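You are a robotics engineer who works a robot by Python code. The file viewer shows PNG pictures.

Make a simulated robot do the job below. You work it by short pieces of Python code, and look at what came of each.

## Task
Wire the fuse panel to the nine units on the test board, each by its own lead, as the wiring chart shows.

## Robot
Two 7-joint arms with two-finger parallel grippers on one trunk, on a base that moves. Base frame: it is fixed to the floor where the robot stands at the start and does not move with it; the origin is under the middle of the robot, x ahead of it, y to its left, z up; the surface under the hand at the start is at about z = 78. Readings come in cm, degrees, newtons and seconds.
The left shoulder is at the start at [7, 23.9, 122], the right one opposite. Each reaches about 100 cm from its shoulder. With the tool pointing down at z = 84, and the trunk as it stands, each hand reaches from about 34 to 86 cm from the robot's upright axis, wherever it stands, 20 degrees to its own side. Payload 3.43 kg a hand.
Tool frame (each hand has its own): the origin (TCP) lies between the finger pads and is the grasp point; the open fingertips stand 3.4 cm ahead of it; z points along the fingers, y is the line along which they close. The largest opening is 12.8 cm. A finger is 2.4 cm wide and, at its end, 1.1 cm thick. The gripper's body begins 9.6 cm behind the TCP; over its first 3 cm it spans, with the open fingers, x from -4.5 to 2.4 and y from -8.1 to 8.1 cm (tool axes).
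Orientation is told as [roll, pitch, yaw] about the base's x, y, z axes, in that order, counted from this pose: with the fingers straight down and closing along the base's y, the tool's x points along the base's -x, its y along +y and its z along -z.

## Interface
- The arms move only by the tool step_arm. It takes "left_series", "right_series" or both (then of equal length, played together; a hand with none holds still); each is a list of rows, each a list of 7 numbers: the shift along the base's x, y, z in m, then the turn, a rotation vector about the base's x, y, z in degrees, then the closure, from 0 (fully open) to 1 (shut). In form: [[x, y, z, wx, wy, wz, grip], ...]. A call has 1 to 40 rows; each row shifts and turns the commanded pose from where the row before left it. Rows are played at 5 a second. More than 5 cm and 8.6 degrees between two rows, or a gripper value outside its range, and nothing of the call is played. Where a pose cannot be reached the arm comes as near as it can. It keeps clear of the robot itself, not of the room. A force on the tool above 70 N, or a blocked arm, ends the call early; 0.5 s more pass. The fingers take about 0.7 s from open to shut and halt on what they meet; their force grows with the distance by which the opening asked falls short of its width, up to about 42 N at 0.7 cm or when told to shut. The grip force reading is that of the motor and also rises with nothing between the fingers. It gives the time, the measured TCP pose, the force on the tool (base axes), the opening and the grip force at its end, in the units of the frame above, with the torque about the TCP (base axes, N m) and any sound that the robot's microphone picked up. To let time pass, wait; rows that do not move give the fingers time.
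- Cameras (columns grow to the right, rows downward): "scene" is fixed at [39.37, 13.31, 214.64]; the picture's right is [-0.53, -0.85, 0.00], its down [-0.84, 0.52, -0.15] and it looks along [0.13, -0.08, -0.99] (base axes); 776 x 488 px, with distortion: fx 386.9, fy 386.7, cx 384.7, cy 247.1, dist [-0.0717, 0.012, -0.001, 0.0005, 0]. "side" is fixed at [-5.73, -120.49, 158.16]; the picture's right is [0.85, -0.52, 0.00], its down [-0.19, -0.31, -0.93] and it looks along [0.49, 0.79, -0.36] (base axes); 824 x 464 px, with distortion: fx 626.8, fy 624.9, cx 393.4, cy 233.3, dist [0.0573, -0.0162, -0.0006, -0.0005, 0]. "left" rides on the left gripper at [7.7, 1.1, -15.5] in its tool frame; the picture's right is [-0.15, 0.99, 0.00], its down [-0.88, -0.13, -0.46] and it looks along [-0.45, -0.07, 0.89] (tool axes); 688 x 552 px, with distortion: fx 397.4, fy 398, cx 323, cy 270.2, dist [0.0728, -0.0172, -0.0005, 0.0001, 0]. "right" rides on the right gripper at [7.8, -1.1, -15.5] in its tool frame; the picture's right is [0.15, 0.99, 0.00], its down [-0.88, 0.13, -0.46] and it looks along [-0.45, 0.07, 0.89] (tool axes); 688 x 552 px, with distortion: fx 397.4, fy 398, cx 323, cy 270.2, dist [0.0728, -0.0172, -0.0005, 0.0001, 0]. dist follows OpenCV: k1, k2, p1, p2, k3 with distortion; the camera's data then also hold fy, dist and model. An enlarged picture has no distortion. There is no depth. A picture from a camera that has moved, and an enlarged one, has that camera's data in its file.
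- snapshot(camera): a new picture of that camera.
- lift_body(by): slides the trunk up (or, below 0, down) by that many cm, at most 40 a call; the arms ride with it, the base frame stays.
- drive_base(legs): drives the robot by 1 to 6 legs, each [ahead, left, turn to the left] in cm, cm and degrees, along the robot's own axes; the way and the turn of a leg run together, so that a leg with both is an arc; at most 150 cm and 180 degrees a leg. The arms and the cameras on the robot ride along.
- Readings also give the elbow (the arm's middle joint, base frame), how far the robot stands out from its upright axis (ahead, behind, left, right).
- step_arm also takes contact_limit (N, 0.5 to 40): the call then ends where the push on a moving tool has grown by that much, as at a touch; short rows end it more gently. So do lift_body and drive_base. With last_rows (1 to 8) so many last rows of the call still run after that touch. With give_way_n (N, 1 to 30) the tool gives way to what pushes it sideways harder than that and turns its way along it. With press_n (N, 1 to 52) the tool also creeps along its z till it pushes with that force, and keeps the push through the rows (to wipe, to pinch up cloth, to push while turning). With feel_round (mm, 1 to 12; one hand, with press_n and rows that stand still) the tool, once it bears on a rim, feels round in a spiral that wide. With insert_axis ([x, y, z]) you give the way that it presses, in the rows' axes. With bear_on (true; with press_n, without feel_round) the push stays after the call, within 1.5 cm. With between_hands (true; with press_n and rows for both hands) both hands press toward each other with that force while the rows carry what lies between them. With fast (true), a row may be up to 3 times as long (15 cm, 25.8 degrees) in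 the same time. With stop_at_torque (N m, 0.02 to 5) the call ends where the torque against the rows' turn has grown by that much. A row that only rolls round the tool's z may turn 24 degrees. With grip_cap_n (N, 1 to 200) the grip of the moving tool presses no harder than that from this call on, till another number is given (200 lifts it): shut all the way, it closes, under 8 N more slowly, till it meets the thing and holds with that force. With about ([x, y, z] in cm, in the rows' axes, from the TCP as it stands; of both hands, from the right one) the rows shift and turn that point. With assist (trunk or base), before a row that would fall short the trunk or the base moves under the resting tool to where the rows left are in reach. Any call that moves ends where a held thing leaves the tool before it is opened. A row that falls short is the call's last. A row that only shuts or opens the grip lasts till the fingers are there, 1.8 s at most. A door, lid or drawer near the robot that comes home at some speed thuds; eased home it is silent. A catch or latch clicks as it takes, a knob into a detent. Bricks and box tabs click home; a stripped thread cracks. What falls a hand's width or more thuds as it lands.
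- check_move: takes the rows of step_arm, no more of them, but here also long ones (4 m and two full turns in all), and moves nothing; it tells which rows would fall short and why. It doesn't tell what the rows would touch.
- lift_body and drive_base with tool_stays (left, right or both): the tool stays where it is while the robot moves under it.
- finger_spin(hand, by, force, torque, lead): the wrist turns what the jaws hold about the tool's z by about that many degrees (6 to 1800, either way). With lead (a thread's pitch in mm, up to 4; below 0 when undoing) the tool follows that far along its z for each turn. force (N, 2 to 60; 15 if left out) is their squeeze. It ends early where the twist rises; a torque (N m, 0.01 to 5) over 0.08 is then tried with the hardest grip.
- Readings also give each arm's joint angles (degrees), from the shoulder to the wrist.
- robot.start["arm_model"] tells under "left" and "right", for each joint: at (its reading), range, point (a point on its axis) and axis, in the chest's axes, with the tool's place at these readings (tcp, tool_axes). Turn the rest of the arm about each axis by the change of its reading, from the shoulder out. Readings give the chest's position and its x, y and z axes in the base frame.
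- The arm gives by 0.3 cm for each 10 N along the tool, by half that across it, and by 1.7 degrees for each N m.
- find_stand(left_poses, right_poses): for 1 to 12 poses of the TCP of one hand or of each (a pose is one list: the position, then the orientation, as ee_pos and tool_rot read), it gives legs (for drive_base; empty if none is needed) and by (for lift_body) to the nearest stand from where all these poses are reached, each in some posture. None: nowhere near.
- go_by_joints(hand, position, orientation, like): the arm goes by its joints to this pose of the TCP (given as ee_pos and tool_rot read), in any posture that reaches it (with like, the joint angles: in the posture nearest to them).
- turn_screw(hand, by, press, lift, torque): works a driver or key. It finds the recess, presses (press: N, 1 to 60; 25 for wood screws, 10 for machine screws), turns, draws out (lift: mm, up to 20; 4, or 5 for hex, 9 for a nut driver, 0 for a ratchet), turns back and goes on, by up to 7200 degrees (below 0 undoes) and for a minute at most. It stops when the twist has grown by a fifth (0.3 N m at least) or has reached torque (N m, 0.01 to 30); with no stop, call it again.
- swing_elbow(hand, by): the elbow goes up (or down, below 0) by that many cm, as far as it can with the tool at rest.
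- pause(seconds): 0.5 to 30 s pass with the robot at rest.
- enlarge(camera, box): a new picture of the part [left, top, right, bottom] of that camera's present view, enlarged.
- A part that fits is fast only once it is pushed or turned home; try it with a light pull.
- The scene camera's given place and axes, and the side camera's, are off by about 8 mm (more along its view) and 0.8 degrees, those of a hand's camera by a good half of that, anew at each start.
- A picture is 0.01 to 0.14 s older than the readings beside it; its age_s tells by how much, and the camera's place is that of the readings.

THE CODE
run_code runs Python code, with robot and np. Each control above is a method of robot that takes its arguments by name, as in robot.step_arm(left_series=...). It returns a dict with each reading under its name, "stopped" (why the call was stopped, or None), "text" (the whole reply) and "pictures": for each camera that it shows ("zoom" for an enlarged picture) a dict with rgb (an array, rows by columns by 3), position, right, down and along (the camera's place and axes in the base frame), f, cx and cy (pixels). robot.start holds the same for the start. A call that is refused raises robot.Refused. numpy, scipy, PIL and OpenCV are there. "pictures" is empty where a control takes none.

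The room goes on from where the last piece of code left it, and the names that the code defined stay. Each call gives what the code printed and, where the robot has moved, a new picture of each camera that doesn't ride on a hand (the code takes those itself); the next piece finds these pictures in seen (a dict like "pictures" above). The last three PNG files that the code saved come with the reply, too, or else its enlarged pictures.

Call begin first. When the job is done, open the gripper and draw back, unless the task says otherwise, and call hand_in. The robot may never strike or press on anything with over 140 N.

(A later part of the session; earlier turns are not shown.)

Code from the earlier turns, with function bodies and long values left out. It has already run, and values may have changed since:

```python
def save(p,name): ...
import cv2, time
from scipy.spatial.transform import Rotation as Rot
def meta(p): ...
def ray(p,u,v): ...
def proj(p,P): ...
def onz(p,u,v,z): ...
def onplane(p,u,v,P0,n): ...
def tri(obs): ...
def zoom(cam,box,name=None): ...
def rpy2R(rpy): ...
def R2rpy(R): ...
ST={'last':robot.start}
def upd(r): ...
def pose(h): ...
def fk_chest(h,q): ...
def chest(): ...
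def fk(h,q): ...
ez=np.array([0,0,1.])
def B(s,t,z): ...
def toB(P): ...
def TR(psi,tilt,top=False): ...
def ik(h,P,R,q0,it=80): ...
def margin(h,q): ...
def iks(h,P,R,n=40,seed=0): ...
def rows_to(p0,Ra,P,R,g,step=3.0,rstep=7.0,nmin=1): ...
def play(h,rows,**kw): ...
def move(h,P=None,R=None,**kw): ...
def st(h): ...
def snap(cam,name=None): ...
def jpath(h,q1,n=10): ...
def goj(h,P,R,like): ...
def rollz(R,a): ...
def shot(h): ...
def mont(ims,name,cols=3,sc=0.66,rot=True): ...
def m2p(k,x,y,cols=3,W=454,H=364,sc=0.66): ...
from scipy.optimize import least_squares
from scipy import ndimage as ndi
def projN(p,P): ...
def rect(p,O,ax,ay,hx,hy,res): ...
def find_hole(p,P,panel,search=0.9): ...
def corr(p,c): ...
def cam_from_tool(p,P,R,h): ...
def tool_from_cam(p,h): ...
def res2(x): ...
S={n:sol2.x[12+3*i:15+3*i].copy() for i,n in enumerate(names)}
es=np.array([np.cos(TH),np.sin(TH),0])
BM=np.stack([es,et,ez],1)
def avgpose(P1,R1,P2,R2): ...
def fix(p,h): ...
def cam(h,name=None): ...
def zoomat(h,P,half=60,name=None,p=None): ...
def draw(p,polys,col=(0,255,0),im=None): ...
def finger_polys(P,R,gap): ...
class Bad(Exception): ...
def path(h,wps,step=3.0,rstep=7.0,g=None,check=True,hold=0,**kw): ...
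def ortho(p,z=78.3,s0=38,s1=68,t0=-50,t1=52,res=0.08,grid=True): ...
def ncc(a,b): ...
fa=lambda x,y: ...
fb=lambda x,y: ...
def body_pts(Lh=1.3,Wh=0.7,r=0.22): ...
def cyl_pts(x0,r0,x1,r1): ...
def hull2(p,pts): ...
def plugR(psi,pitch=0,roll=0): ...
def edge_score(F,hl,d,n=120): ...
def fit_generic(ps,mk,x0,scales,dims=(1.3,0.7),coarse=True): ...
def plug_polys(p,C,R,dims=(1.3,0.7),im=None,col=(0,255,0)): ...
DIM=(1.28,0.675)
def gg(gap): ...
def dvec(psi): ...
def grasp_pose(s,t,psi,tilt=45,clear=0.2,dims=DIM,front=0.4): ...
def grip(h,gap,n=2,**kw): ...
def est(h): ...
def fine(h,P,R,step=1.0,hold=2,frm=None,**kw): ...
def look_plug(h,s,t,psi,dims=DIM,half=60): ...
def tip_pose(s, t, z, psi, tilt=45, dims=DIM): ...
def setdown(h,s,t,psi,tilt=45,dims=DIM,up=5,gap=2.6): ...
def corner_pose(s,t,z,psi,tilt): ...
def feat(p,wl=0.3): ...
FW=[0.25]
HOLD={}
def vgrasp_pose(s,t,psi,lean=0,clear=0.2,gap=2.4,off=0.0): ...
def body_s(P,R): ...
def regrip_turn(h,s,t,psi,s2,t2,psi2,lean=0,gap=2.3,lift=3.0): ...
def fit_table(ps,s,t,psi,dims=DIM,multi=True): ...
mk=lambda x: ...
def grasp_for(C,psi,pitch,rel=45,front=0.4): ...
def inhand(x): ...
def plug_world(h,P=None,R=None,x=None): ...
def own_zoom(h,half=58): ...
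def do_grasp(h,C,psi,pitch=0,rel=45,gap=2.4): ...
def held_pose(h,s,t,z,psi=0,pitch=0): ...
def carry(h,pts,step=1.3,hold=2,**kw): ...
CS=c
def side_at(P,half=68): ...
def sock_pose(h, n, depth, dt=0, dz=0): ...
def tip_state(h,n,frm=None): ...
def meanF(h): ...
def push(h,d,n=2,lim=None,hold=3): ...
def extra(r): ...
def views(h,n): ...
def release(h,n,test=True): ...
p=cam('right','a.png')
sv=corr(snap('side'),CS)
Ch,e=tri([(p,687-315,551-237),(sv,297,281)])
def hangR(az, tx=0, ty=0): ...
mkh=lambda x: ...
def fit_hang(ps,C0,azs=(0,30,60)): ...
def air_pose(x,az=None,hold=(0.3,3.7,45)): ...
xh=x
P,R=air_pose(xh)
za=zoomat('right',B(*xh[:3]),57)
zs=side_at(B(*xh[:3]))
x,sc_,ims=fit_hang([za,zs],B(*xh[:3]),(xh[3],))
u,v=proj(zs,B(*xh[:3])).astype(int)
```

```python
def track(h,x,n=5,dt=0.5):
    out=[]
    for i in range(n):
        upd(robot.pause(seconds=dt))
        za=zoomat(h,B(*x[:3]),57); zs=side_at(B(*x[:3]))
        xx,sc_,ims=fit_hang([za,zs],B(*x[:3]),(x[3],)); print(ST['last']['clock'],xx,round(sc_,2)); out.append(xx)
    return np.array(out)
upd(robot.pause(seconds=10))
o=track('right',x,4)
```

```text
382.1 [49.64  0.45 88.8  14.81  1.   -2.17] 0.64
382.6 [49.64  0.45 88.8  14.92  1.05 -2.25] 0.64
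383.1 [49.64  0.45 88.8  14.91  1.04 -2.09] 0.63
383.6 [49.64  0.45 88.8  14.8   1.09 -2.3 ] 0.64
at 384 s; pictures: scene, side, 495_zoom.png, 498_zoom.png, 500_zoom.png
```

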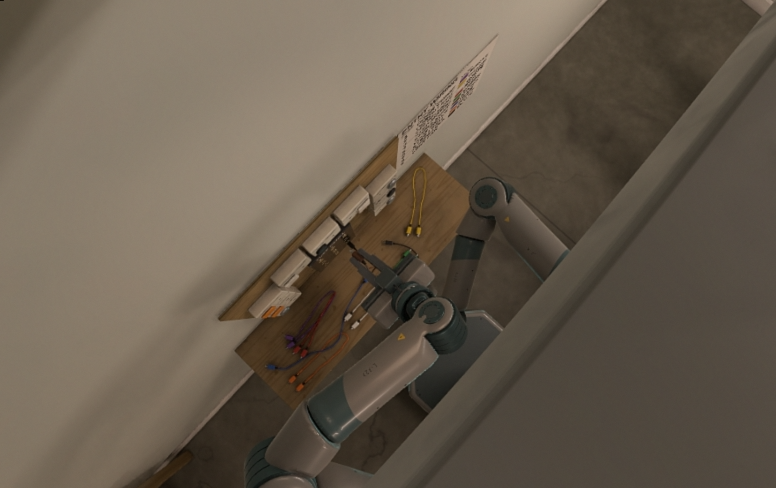

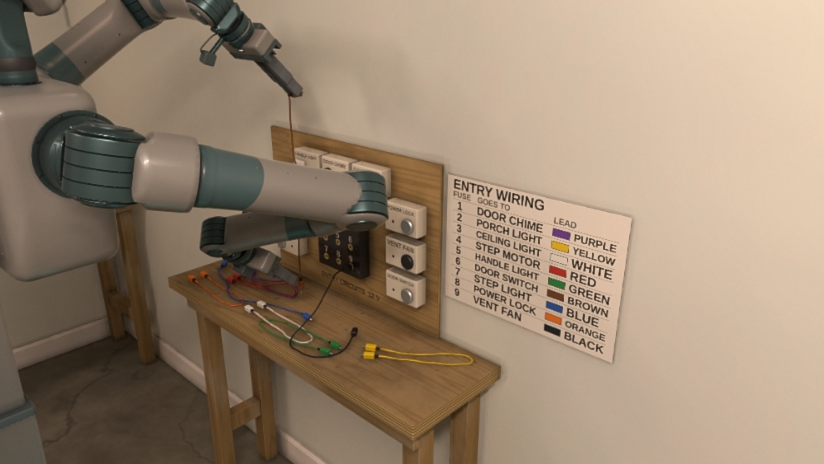

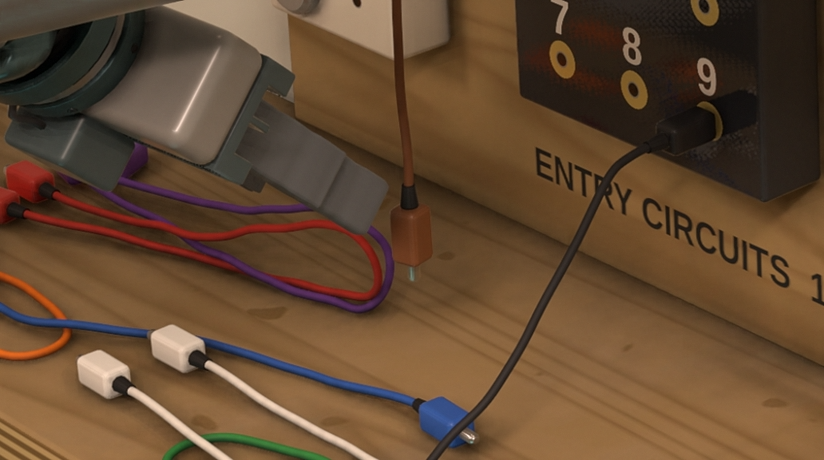

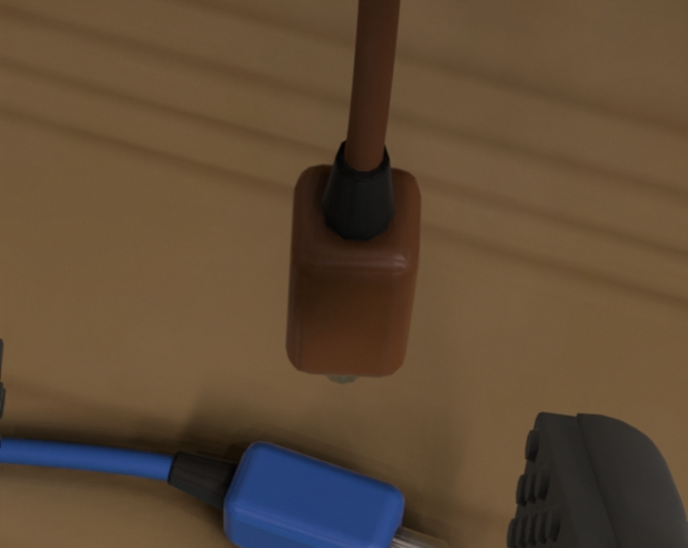

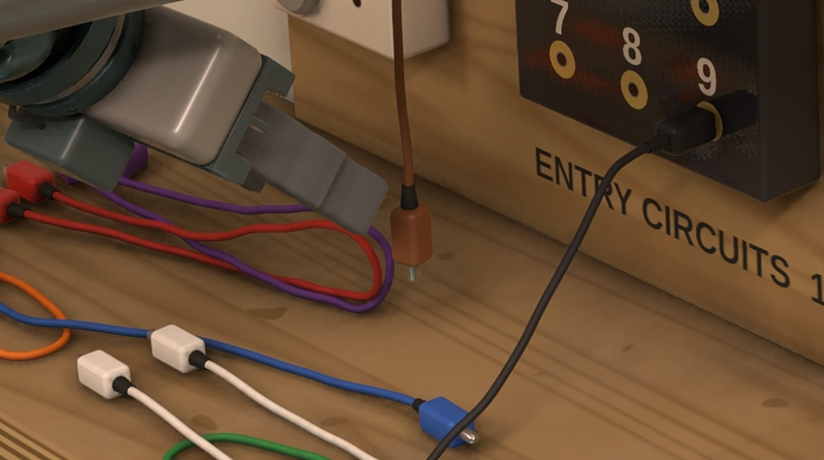

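```python
def air_grasp(h,x,hold=(0.1,3.5,45),gap=3.0):
    P,R=air_pose(x,hold=hold)
    grip(h,gap)
    fine(h,P-2*R[:,2],R,step=1.0,hold=2); fine(h,P,R,step=0.7,hold=3)
    Pe,Re=est(h)
    if np.linalg.norm(Pe-P)>0.15: fine(h,P,R,frm=(Pe,Re)); Pe,Re=est(h)
    grip(h,1.7,3); grip(h,0,4); g=ST['last'][h+'_finger_gap']
    C,Rp=mkh(x); Ct=Re.T@(C-Pe); a=Re.T@Rp[:,0]
    HOLD[h]=np.array([Ct[0],Ct[2],np.degrees(np.arctan2(a[2],-a[0]))]); print('gap',g,'hold',HOLD[h],Ct)
def show_hold(h):
    z=own_zoom(h); return plug_polys(z,*plug_world(h,z['tcp'],z['R']),DIM)[::-1,::-1][40:520,130:560]
air_grasp('right',o.mean(0))
im=show_hold('right'); zs=side_at(B(*o[0][:3])); u,v=proj(zs,B(*o[0][:3])).astype(int)
im2=plug_polys(zs,*plug_world('right'),DIM)
mont([im,cv2.resize(im2[v-80:v+80,u-80:u+80],None,fx=3,fy=3)],'a.png',sc=0.9,rot=False)
```

```text
gap 1.3 hold [ 0.11  3.56 44.9 ] [0.11 0.04 3.56]
at 391 s; pictures: scene, side, a.png
```

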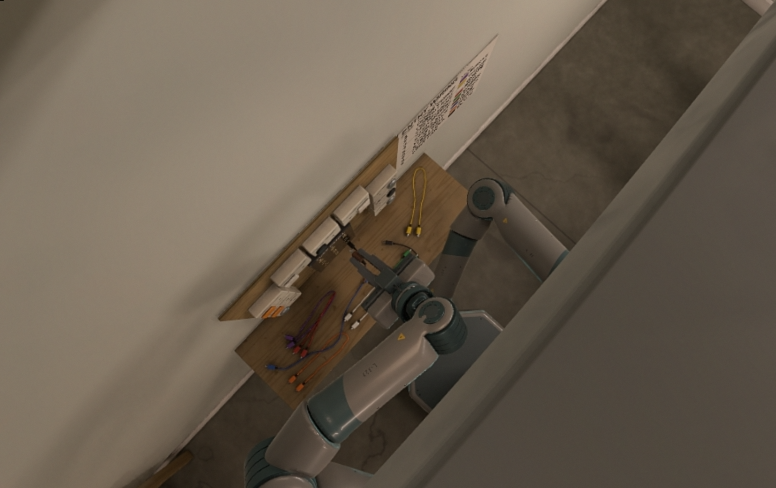

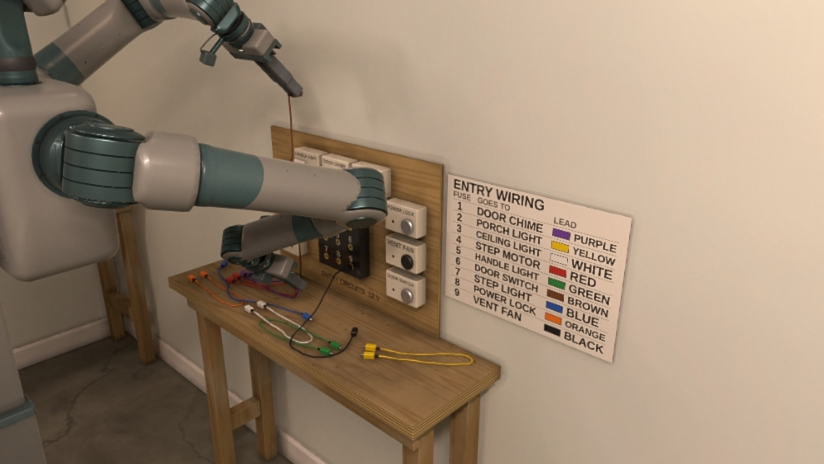

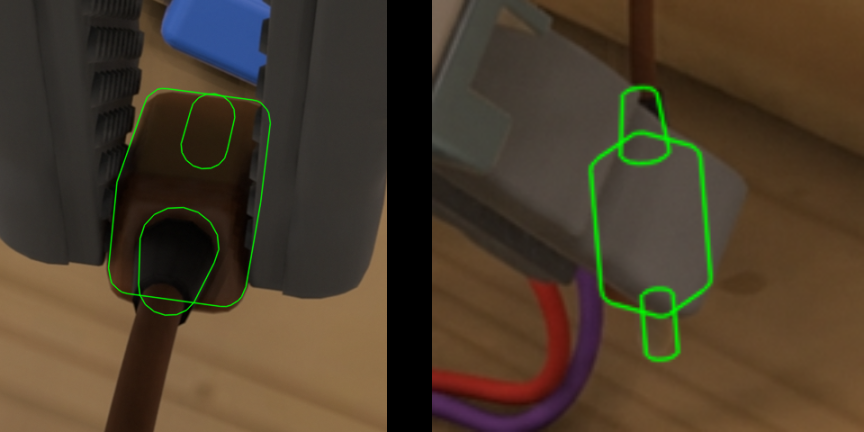

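```python
carry('left',[(57,8,124,-10),(58,10,118,-10)],step=1.5)
P,R=pose('right')
path('right',[(B(41,-8,97),R),(B(41,-11,99),R)],step=1.5)
path('right',[(B(41,-12,100),rollz(TR(10,45),-120)),(B(42,-13,100),rollz(TR(5,45),-60)),(B(45,-15,100),TR(0,45))],rstep=6,hold=3); st('right')
carry('left',[(57,10,108,0)],step=1.5)
p=cam('right'); z=side_at(B(52,-5,98),130); mont([p['rgb'][::-1,::-1],z['rgb']],'a.png',sc=0.8,rot=False)
```

```text
right B [ 44.78 -15.02 100.21] rpy [-0.1, -44.7, 14.8] F [-1.72  0.54 -1.  ] gap 1.3 42.0 q [35.1, 34.9, -59.4, 137.1, 8.1, -101.9, 67.0] elb [ 21.32 -45.91 104.7 ]
at 408 s; pictures: scene, side, a.png
```

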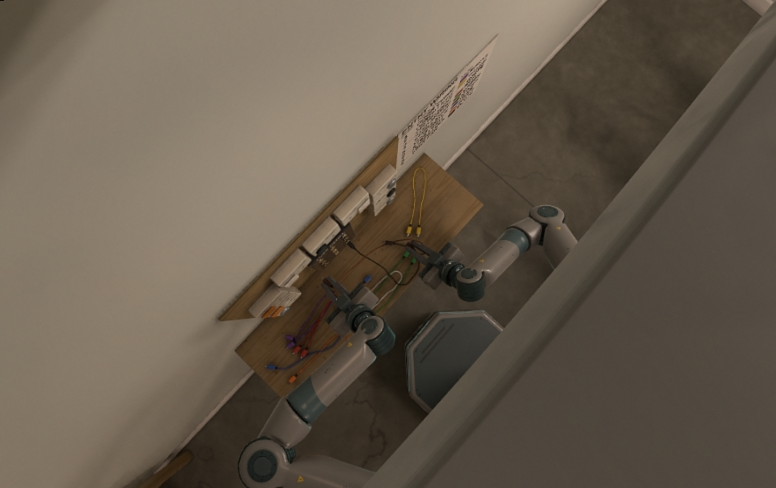

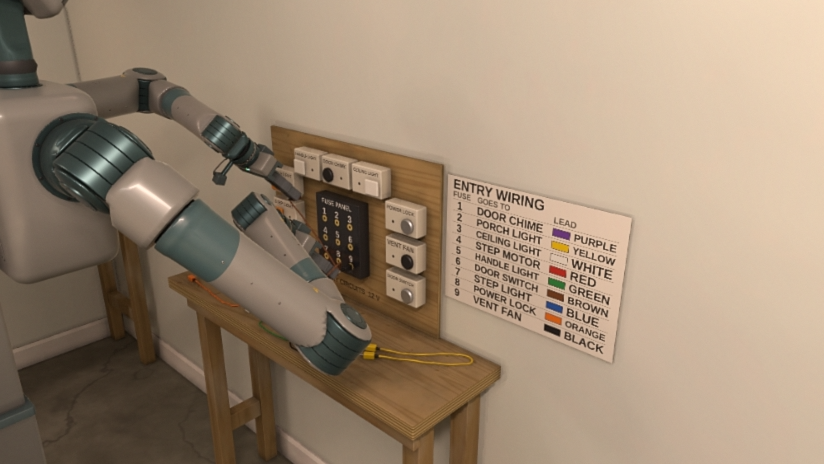

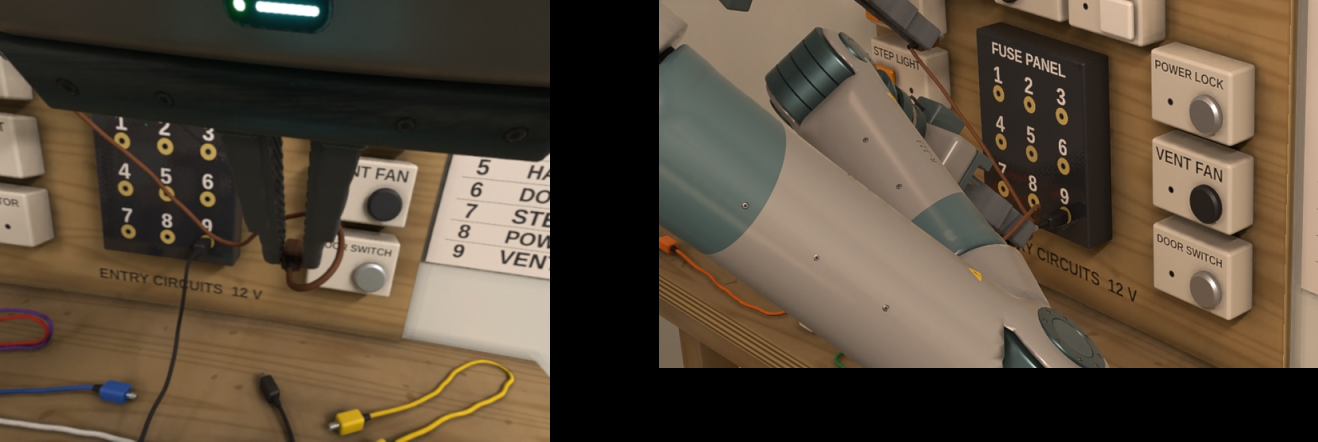

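```python
carry('left',[(57,7,98,0)],step=1.5)
move('right',B(47,-15,106),TR(10,5),step=1.5,rstep=5,hold=3); st('right')
p=cam('right'); z=side_at(B(52,-5,98),130); mont([p['rgb'][::-1,::-1],z['rgb']],'a.png',sc=0.8,rot=False)
```

```text
right B [ 47.15 -15.02 105.99] rpy [0.0, -5.3, 24.3] F [ 0.46 -0.22 -0.4 ] gap 1.27 42.4 q [67.6, 35.5, -66.9, 115.3, 72.0, -103.7, 63.8] elb [ 33.14 -45.85 121.27]
at 412 s; pictures: scene, side, a.png
```

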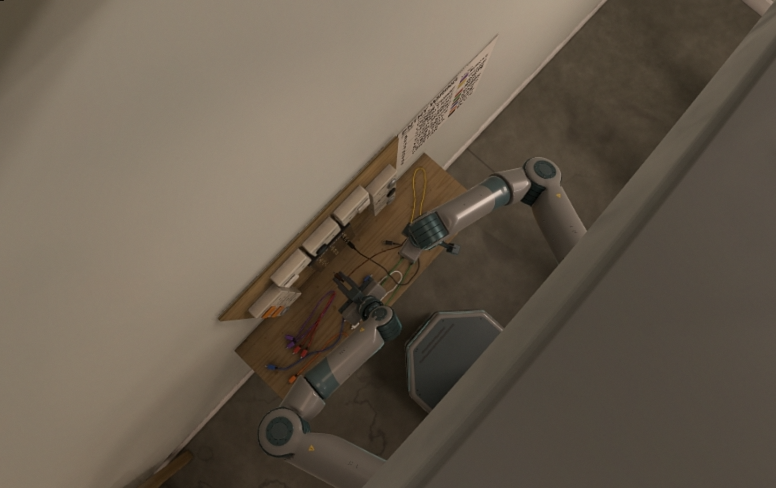

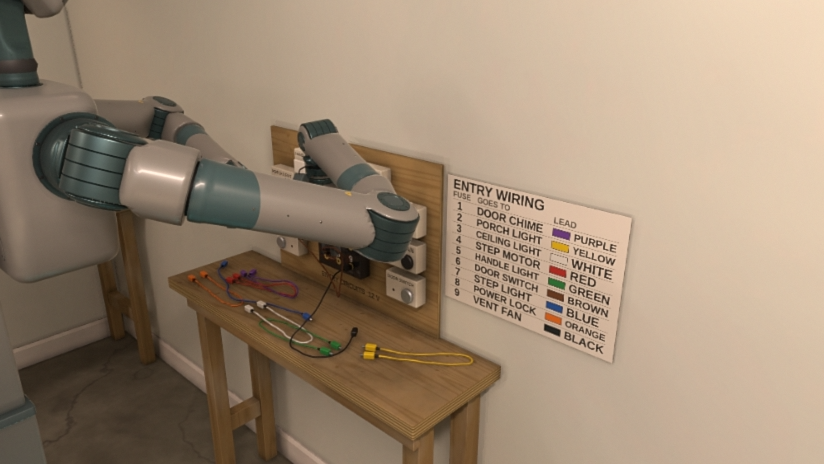

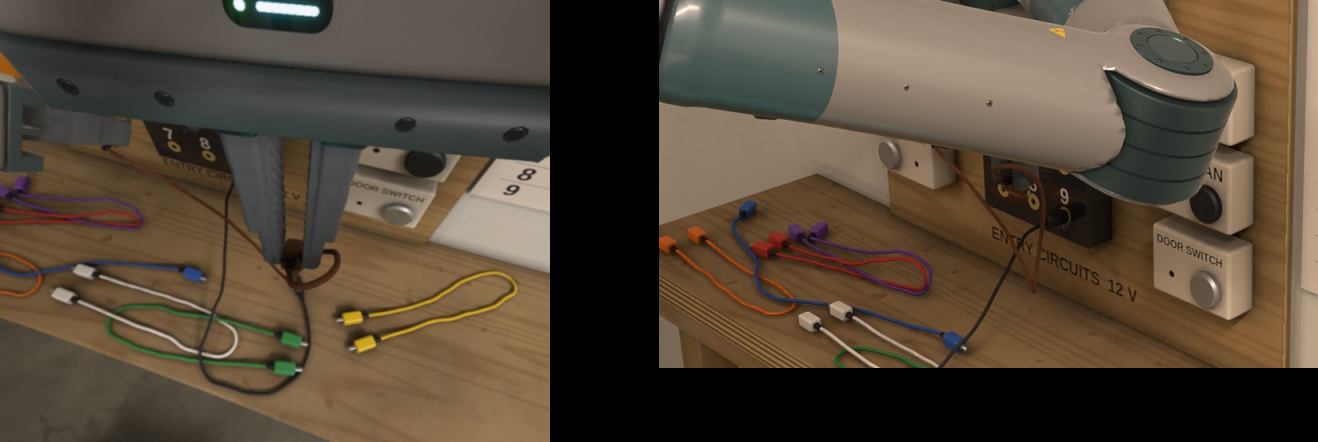

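```python
def refine_hold(h,z=None):
    if z is None: z=own_zoom(h)
    a=np.asarray(z['rgb']).astype(np.float32); a=cv2.GaussianBlur(a,(0,0),1.0)+6; s_=a.sum(2,keepdims=True); F=np.concatenate([a/s_*10,np.log(s_)*0.8],2)
    def edges(x):
        C,Rp=plug_world(h,z['tcp'],z['R'],x); k=0.22*(1-np.sqrt(.5))*0.6
        top=[C+Rp@np.array([DIM[0]-0.14,y,DIM[1]-0.015]) for y in np.linspace(-0.3,0.3,9)]
        bot=[C+Rp@np.array([-DIM[0]+0.14,y,-DIM[1]+0.015]) for y in (-.42,-.38,-.34,.34,.38,.42)]
        return projN(z,np.array(top)),projN(z,np.array(bot))
    x0=HOLD[h].copy(); tp,bt=edges(x0); nr=tp.mean(0)-bt.mean(0); nr/=np.linalg.norm(nr)
    def best(pts,rng=26):
        ds=np.arange(-rng,rng+.1,.5); sc=[]
        for d in ds:
            A=pts+nr*(d+2); Bq=pts+nr*(d-2)
            f=lambda y:np.stack([ndi.map_coordinates(F[...,c],[y[:,1],y[:,0]],order=1,mode='nearest') for c in range(4)],1)
            sc.append(np.median(np.linalg.norm(f(A)-f(Bq),axis=1)))
        sc=np.array(sc); return ds[sc.argmax()],sc.max()
    (d1,s1),(d2,s2)=best(tp),best(bt)
    def res(x):
        t2,b2=edges(x); th=np.radians(x0[2]); ax=np.array([-np.cos(th),np.sin(th)])
        return [((t2-tp).mean(0)@nr-d1)/2*(s1>0.15),((b2-bt).mean(0)@nr-d2)/3*(s2>0.15),((x[:2]-x0[:2])@ax)/0.1,(x[2]-x0[2])/3,(x[0]-x0[0])/0.3,(x[1]-x0[1])/0.3]
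    x=least_squares(res,x0).x; print('hold',x0,'->',x,'edges',d1,round(s1,2),d2,round(s2,2)); HOLD[h]=x
    return plug_polys(z,*plug_world(h,z['tcp'],z['R']),DIM)[::-1,::-1][40:520,130:560]
carry('right',[(52,-17,99,0),(56,-18.67,92,0),(57,-18.67,89.06,0)],step=1.5); st('right')
im=refine_hold('right'); p=cam('right')
mont([im,p['rgb'][::-1,::-1]],'a.png',sc=0.8,rot=False)
```

```text
right B [ 54.48 -18.73  91.63] rpy [0.4, -44.7, 14.4] F [ 0.24 -0.27 -0.8 ] gap 1.27 41.9 q [49.7, 42.1, -80.2, 115.7, 11.8, -75.2, 80.0] elb [ 24.96 -50.   112.27]
hold [ 0.11  3.56 44.9 ] -> [ 0.15  3.59 43.85] edges -3.5 0.92 -7.5 0.88
at 417 s; pictures: scene, side, a.png
```

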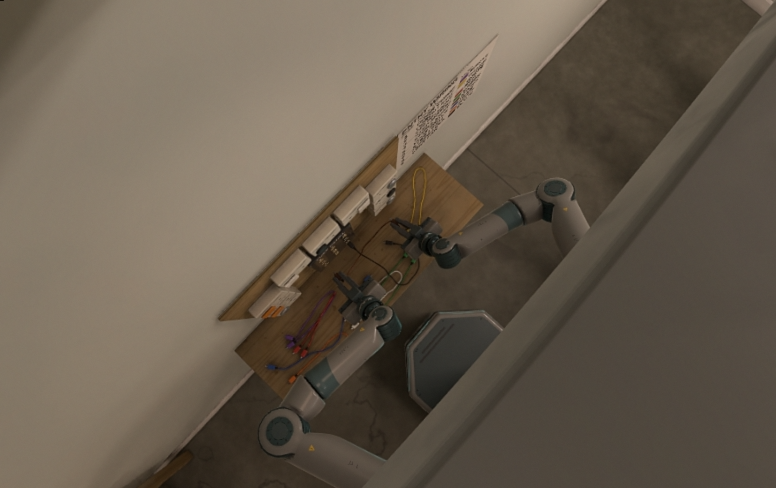

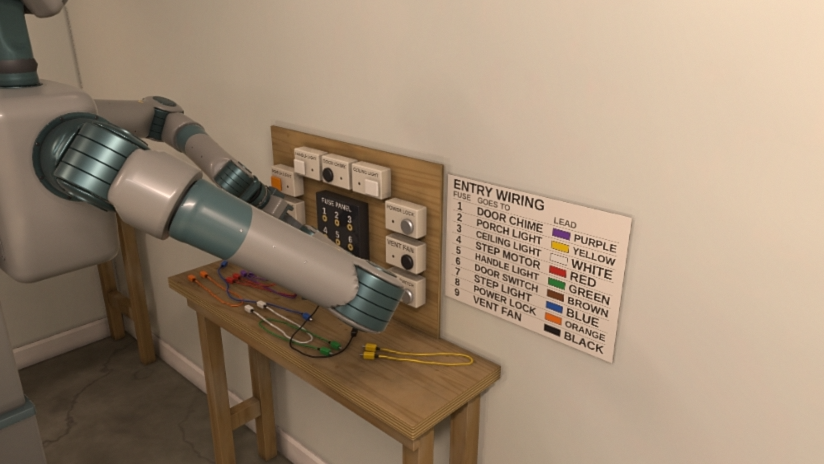

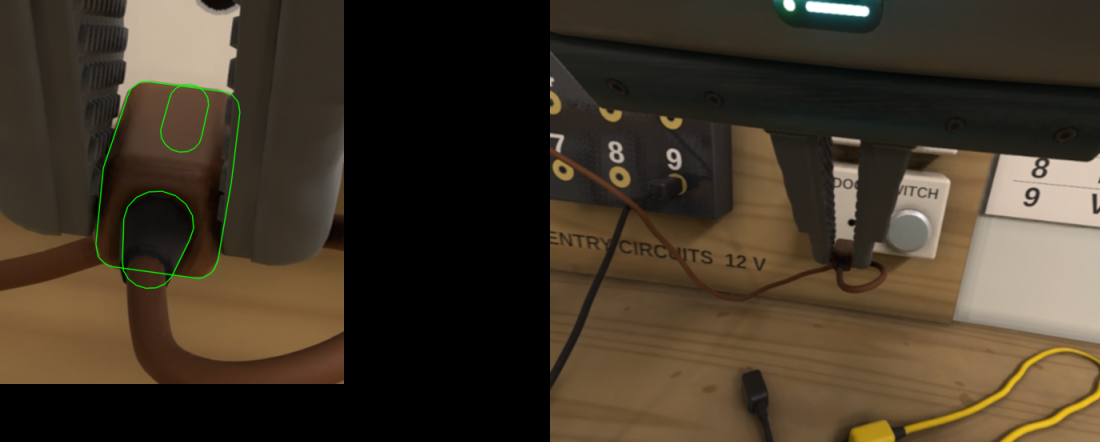

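```python
carry('left',[(54,3,97,-70)],step=1.5,hold=3); st('left')
C,_=plug_world('right'); z=zoomat('left',C,75); mont([plug_polys(z,*plug_world('right'),DIM),cam('left')['rgb']],'a.png',sc=0.9)
```

```text
left B [ 53.11   5.33 100.  ] rpy [-0.6, -45.0, -55.4] F [-0.15 -0.17 -0.9 ] gap 1.28 41.6 q [103.6, 27.8, -140.1, 105.0, 37.1, 0.1, 55.0] elb [ 35.85  42.4  140.65]
at 420 s; pictures: scene, side, a.png
```

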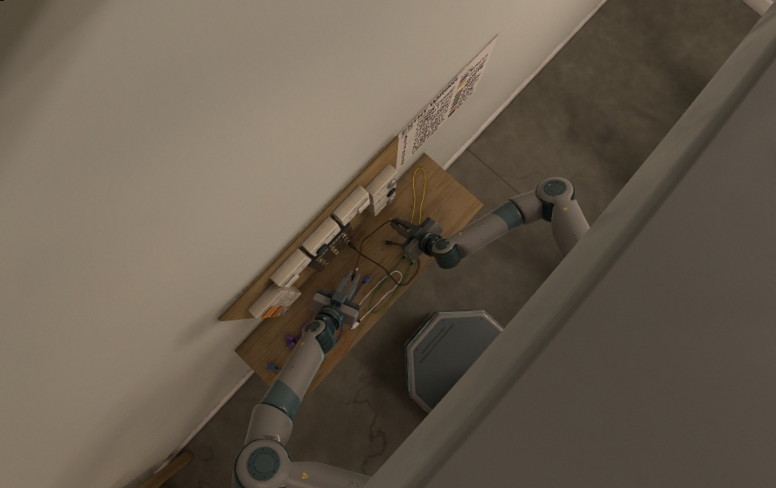

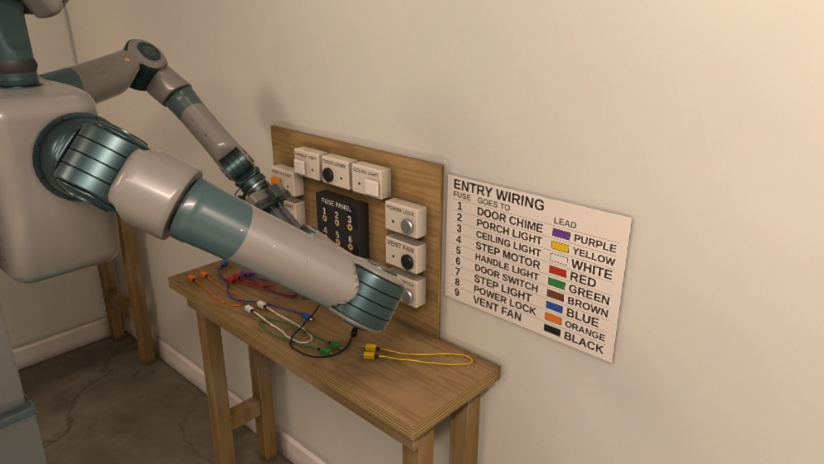

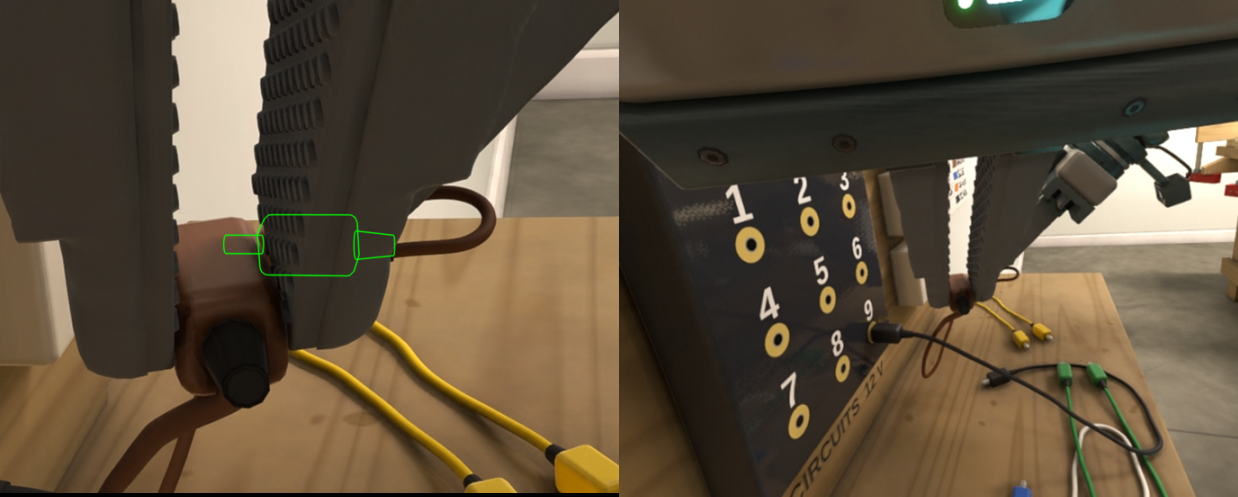

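```python
carry('left',[(53,1,103,-65)],step=1.5,hold=3)
C,_=plug_world('right'); z=zoomat('left',C,75); mont([plug_polys(z,*plug_world('right'),DIM),cam('right')['rgb']],'a.png',sc=0.9)
```

```text
at 422 s; pictures: scene, side, a.png
```

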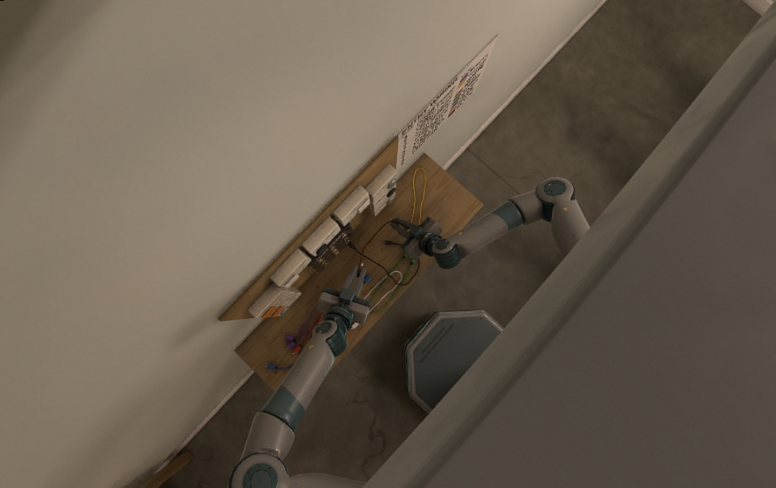

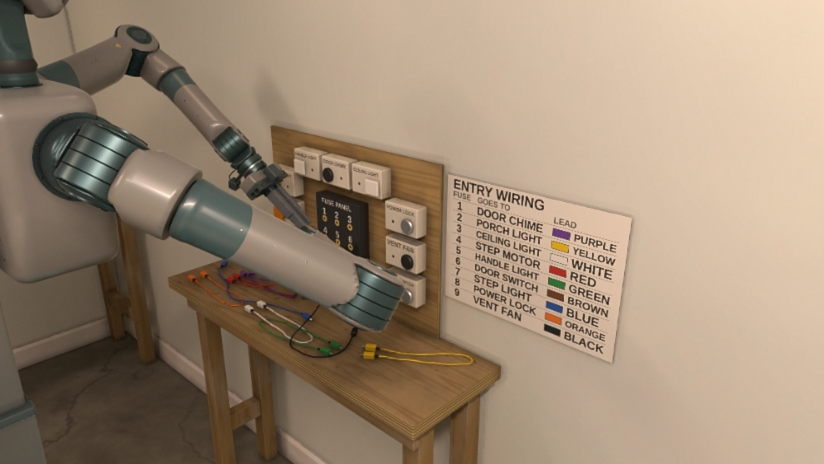

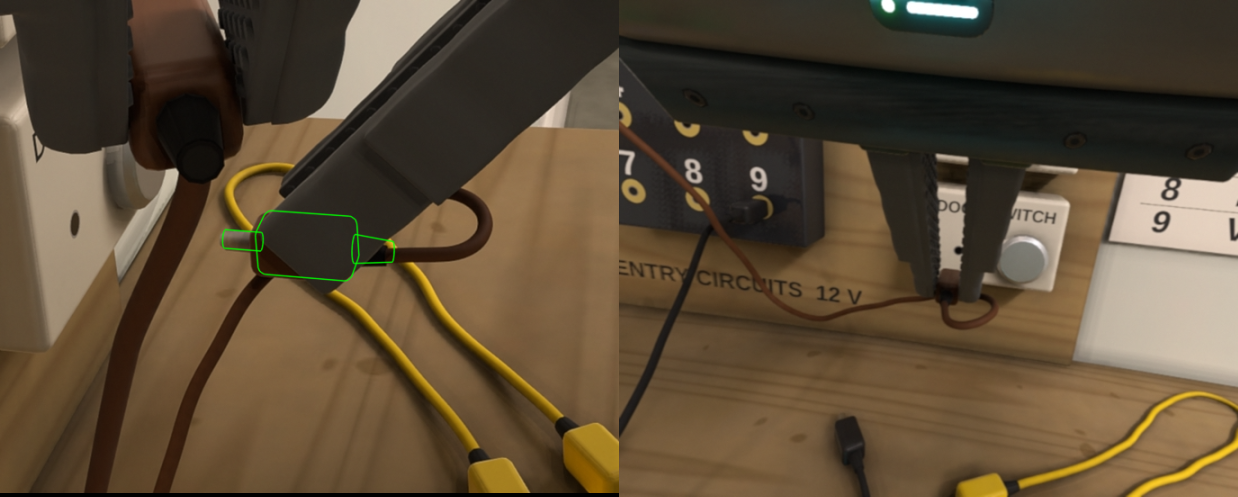

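```python
DONE={'9':'black'}
def insert(h,n,dt=0,dz=0,verbose=True):
    move(h,*sock_pose(h,n,-1.0,dt,dz),step=1.0,hold=2)
    for i in range(3):
        fr=est(h); ts=tip_state(h,n,fr)
        if i>0 and abs(ts[0][1]-dt)<0.07 and abs(ts[0][2]-dz)<0.07: break
        fine(h,*sock_pose(h,n,-0.4,dt,dz),hold=3,frm=fr)
    ts=tip_state(h,n); F0=meanF(h); log=[(ts[0].round(2),F0.round(1))]; snapd=False; F=F0*0
    for i in range(16):
        lat=np.array([0,F[1]/45,F[2]/45])*(np.abs(F)>1.0)*(0.6 if ts[0][0]>0.1 else 0)
        if ts[0][0]>0.6: lat*=0.4
        r=push(h,BM@(np.array([0.25,0,0])+np.clip(lat,-.08,.08))); ts=tip_state(h,n); F=meanF(h); ex=extra(r)
        log.append((ts[0].round(2),F.round(1),*ex))
        if any('snap' in e or 'click' in e for e in ex): snapd=True
        if r['stopped']: break
        if ts[0][0]<0.25 and F[0]<-7: break
        if snapd and F[0]<-16: break
        if F[0]<-22: break
    if verbose or not snapd:
        for l in log: print(*l)
    else: print('snap; last',*log[-1],'peak lateral',max(np.abs(l[1][1:]).max() for l in log))
    if not snapd:
        print('NO SNAP'); push(h,-es*min(1.0,-F[0]/23)); raise Bad('no snap')
    return True
def show_seated(h,n,half=75):
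    z=zoomat(h,S[n]-es,half); return plug_polys(z,S[n]-es*DIM[0],plugR(0),DIM)[::-1,::-1]
insert('right','DS'); release('right','DS'); DONE['DS']='brown'
z=zoomat('left',S['DS']-es*2,75)
mont([show_seated('right','DS'),plug_polys(z,S['DS']-es*DIM[0],plugR(0),DIM)[::-1,::-1]],'a.png',sc=0.7,rot=False)
```

```text
[-0.47 -0.12  0.  ] [-0.1  0.3  0. ]
[-0.19  0.03  0.23] [-0.2  0.1 -0.2]
[0.   0.06 0.05] [-1.3  0.8 -2. ]
[ 0.26 -0.01  0.13] [-3.4  0.9 -2.1]
[ 0.26 -0.07  0.1 ] [-5.9  0.9 -1.5]
[ 0.35 -0.07  0.07] [-8.2  0.1 -0.3]
[0.51 0.05 0.02] [-11.9  -0.1   0.8]
[0.9  0.03 0.03] [-10.2   0.8  -1.3] heard: snap
[ 0.92 -0.03  0.04] [-15.8  -0.1   0.8]
[0.94 0.02 0.03] [-19.5  -0.9   1.6]
pull test [ 2.34 -0.93  2.49] depth [ 0.91 -0.01  0.05]
at 446 s; pictures: scene, side, a.png
```

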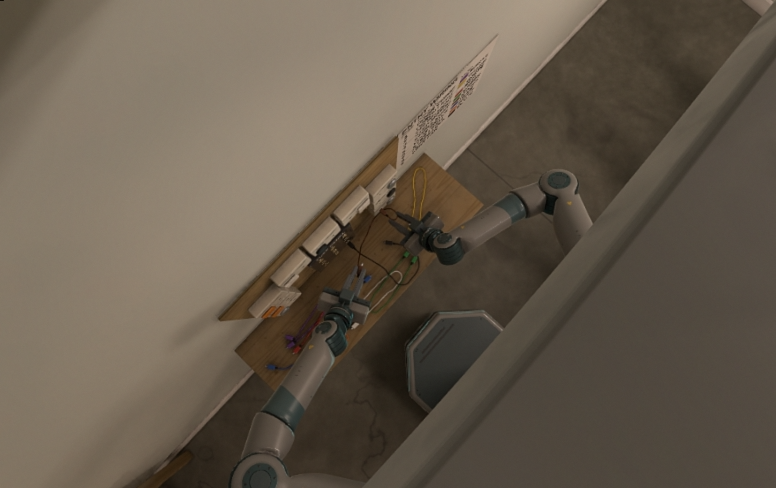

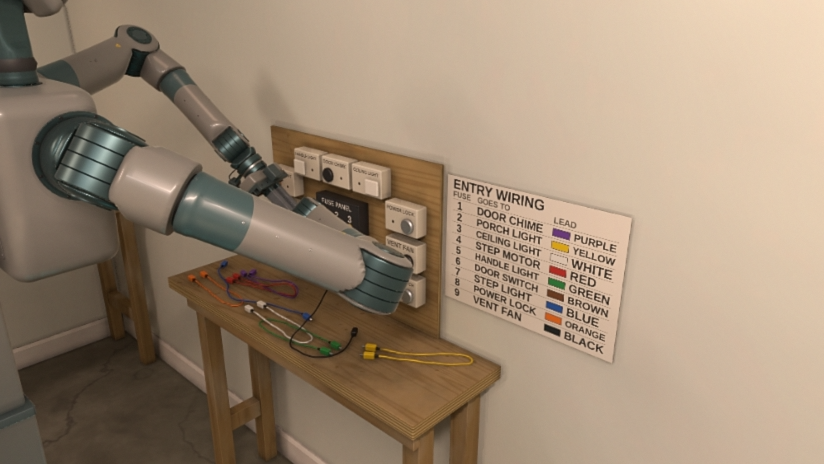

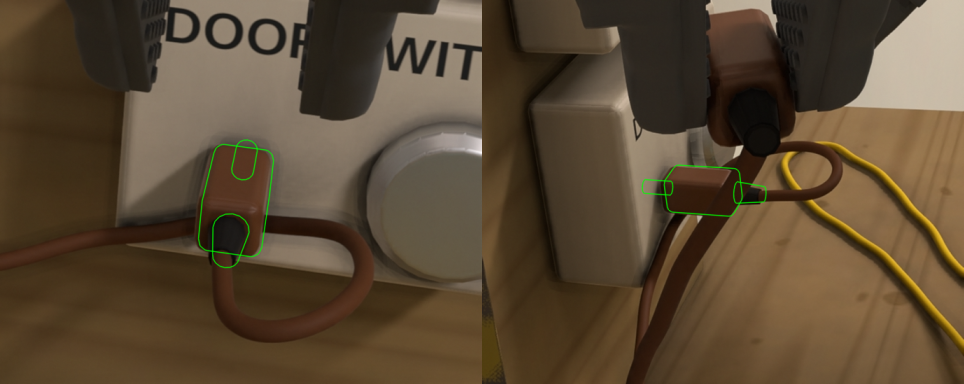

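```python
move('right',B(46,-27,102),TR(50,42),g=0)
carry('left',[(54,0,100,-30),(56.5,-3.06,96.07,0)],step=1.3); st('left')
im=refine_hold('left'); z=zoomat('right',plug_world('left')[0],90)
mont([im,plug_polys(z,*plug_world('left'),DIM)[::-1,::-1]],'a.png',sc=0.8,rot=False)
```

```text
left B [53.83 -2.89 98.97] rpy [0.0, -44.9, 14.7] F [ 0.58 -0.56 -0.5 ] gap 1.28 41.8 q [80.1, 10.8, -108.1, 108.3, 29.7, -86.3, 108.5] elb [ 39.41  29.4  125.8 ]
hold [ 0.27  3.84 45.  ] -> [ 0.23  3.77 40.03] edges 15.5 1.34 -1.0 1.01
at 451 s; pictures: scene, side, a.png
```

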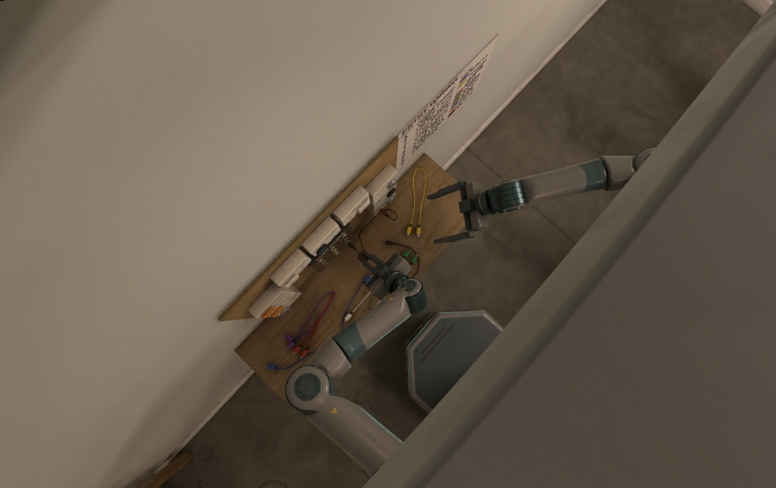

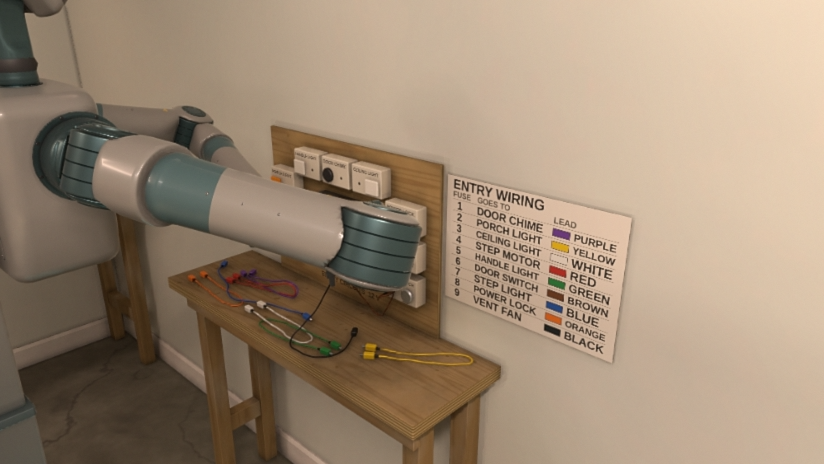

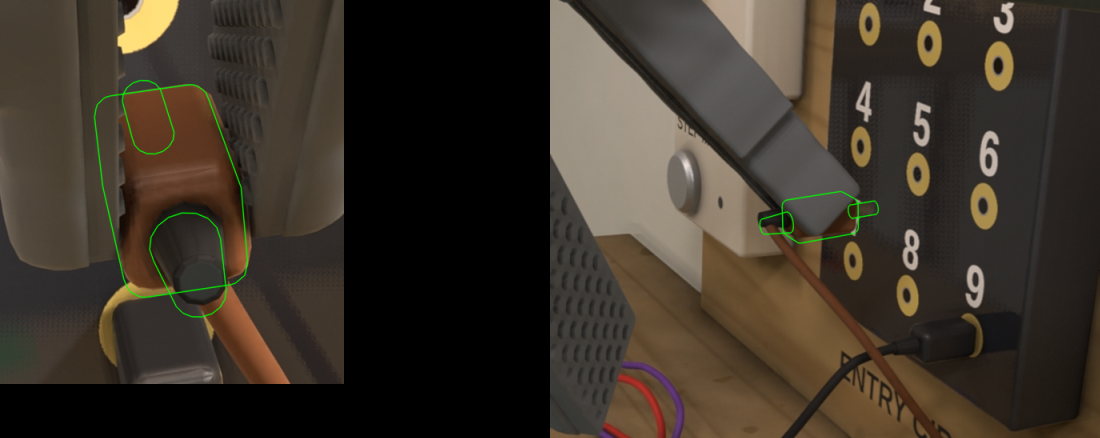

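```python
HOLD['left']=np.array([0.18,3.75,44.5])
im=show_hold('left'); z=zoomat('right',plug_world('left')[0],57); im2=plug_polys(z,*plug_world('left'),DIM)[::-1,::-1]
insert('left','6',verbose=False); release('left','6'); DONE['6']='brown'
z=zoomat('right',S['6']-es*2,75)
mont([im,im2,plug_polys(z,S['6']-es*DIM[0],plugR(0),DIM)[::-1,::-1]],'a.png',sc=0.6,rot=False)
```

```text
snap; last [ 1.11  0.06 -0.07] [-19.5   2.9   0.6] peak lateral 2.9
pull test [3.66 1.74 1.49] depth [ 1.18  0.07 -0.01]
at 476 s; pictures: scene, side, a.png
```

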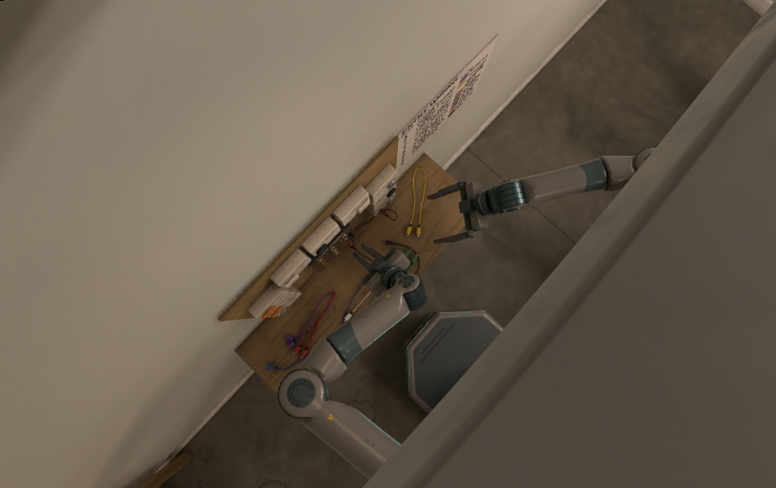

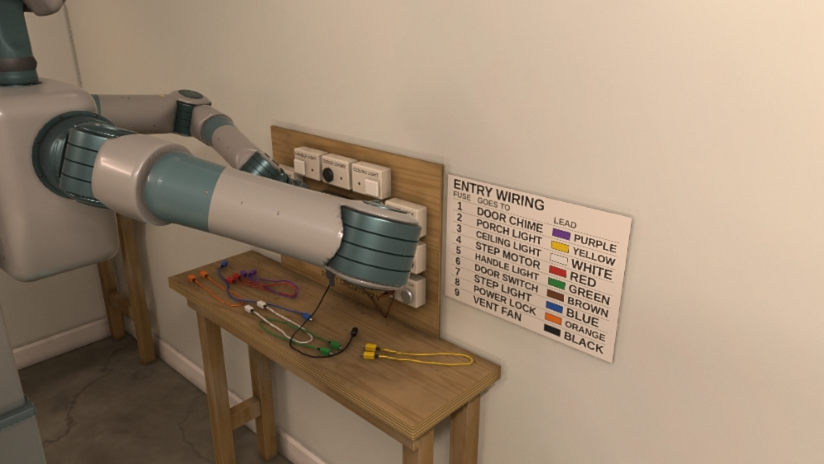

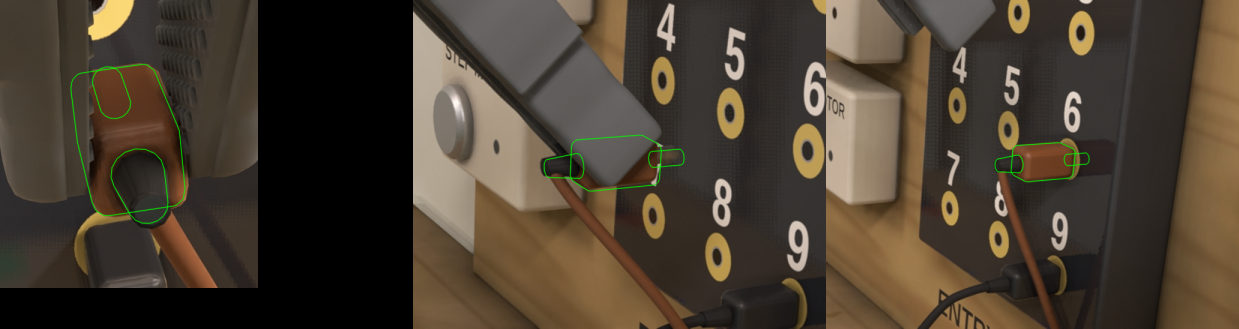

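```python
move('left',B(48,14,103),TR(-50,40),g=0)
def approach(h,s,t,psi,fw=0.25,gap=2.4,side=35):
    FW[0]=fw
    P,R=grasp_pose(s,t,psi); sg=1 if h=='right' else -1
    move(h,P+7*ez-1.5*dvec(psi),TR(psi+side*sg,30),g=gg(5),hold=3); z2=zoomat(h,B(s,t,78.7),70)
    move(h,P+4*ez,R,g=gg(gap),hold=3); z=zoomat(h,B(s,t,78.7),70)
    x3,sc,_=fit_table([z,z2],s,t,psi)
    mk=lambda x:(B(*x[:3]),plugR(x[3],x[4],x[5]))
    x,sc2=fit_generic([z,z2],mk,[x3[0],x3[1],78.68,x3[2],0,0],[1,1,1,40,40,40],DIM,False); print('flat',x3,round(sc,2),'free',x,round(sc2,2))
    ims=[plug_polys(p,*mk(x),DIM) for p in (z,z2)]
    mont(ims,'a.png',sc=0.6); return x
x=approach('right',54,-13,10,fw=0.6)
```

```text
flat [ 54.81 -13.5   35.24] 0.44 free [ 54.82 -13.51  78.6   35.89   3.8    0.96] 0.46
at 483 s; pictures: scene, side, a.png
```

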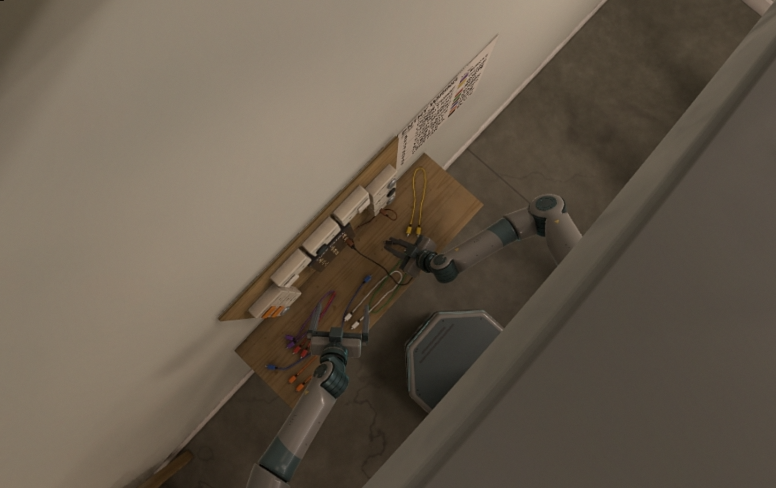

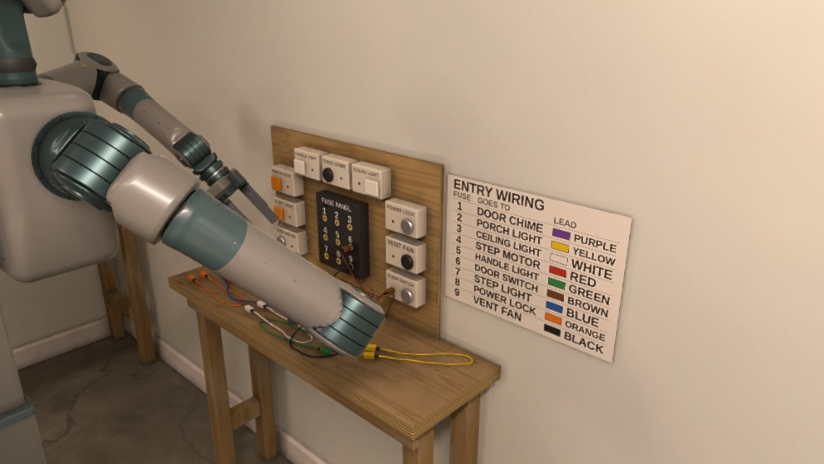

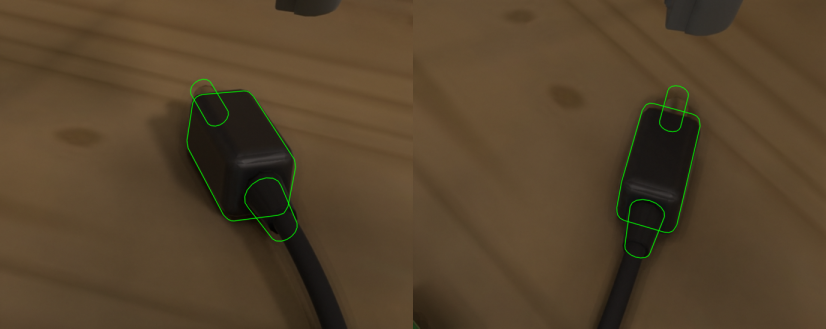

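```python
do_grasp('right',B(54.8,-13.5,78.675),36,0)
carry('right',[(54,-15,81,30),(52,-19,86,15),(53,-20,94,0),(56.5,-18.67,98.07,0)],step=1.2); st('right')
h0=HOLD['right'].copy(); im=refine_hold('right'); z=zoomat('left',plug_world('right')[0],57)
mont([im,plug_polys(z,*plug_world('right'),DIM)[::-1,::-1],cam('left')['rgb'][::-1,::-1]],'a.png',sc=0.66,rot=False)
```

```text
grasp err [-0.02 -0.1   0.01] gap 1.28 hold [ 0.24  3.7  45.06]
right B [ 54.12 -18.56 100.83] rpy [0.1, -45.1, 14.3] F [ 0.7  -0.49 -0.7 ] gap 1.27 41.9 q [53.2, 42.9, -72.3, 124.3, 19.6, -85.5, 75.2] elb [ 26.38 -50.39 114.63]
hold [ 0.24  3.7  45.06] -> [ 0.18  3.64 43.92] edges 10.0 0.74 6.5 1.34
at 492 s; pictures: scene, side, a.png
```

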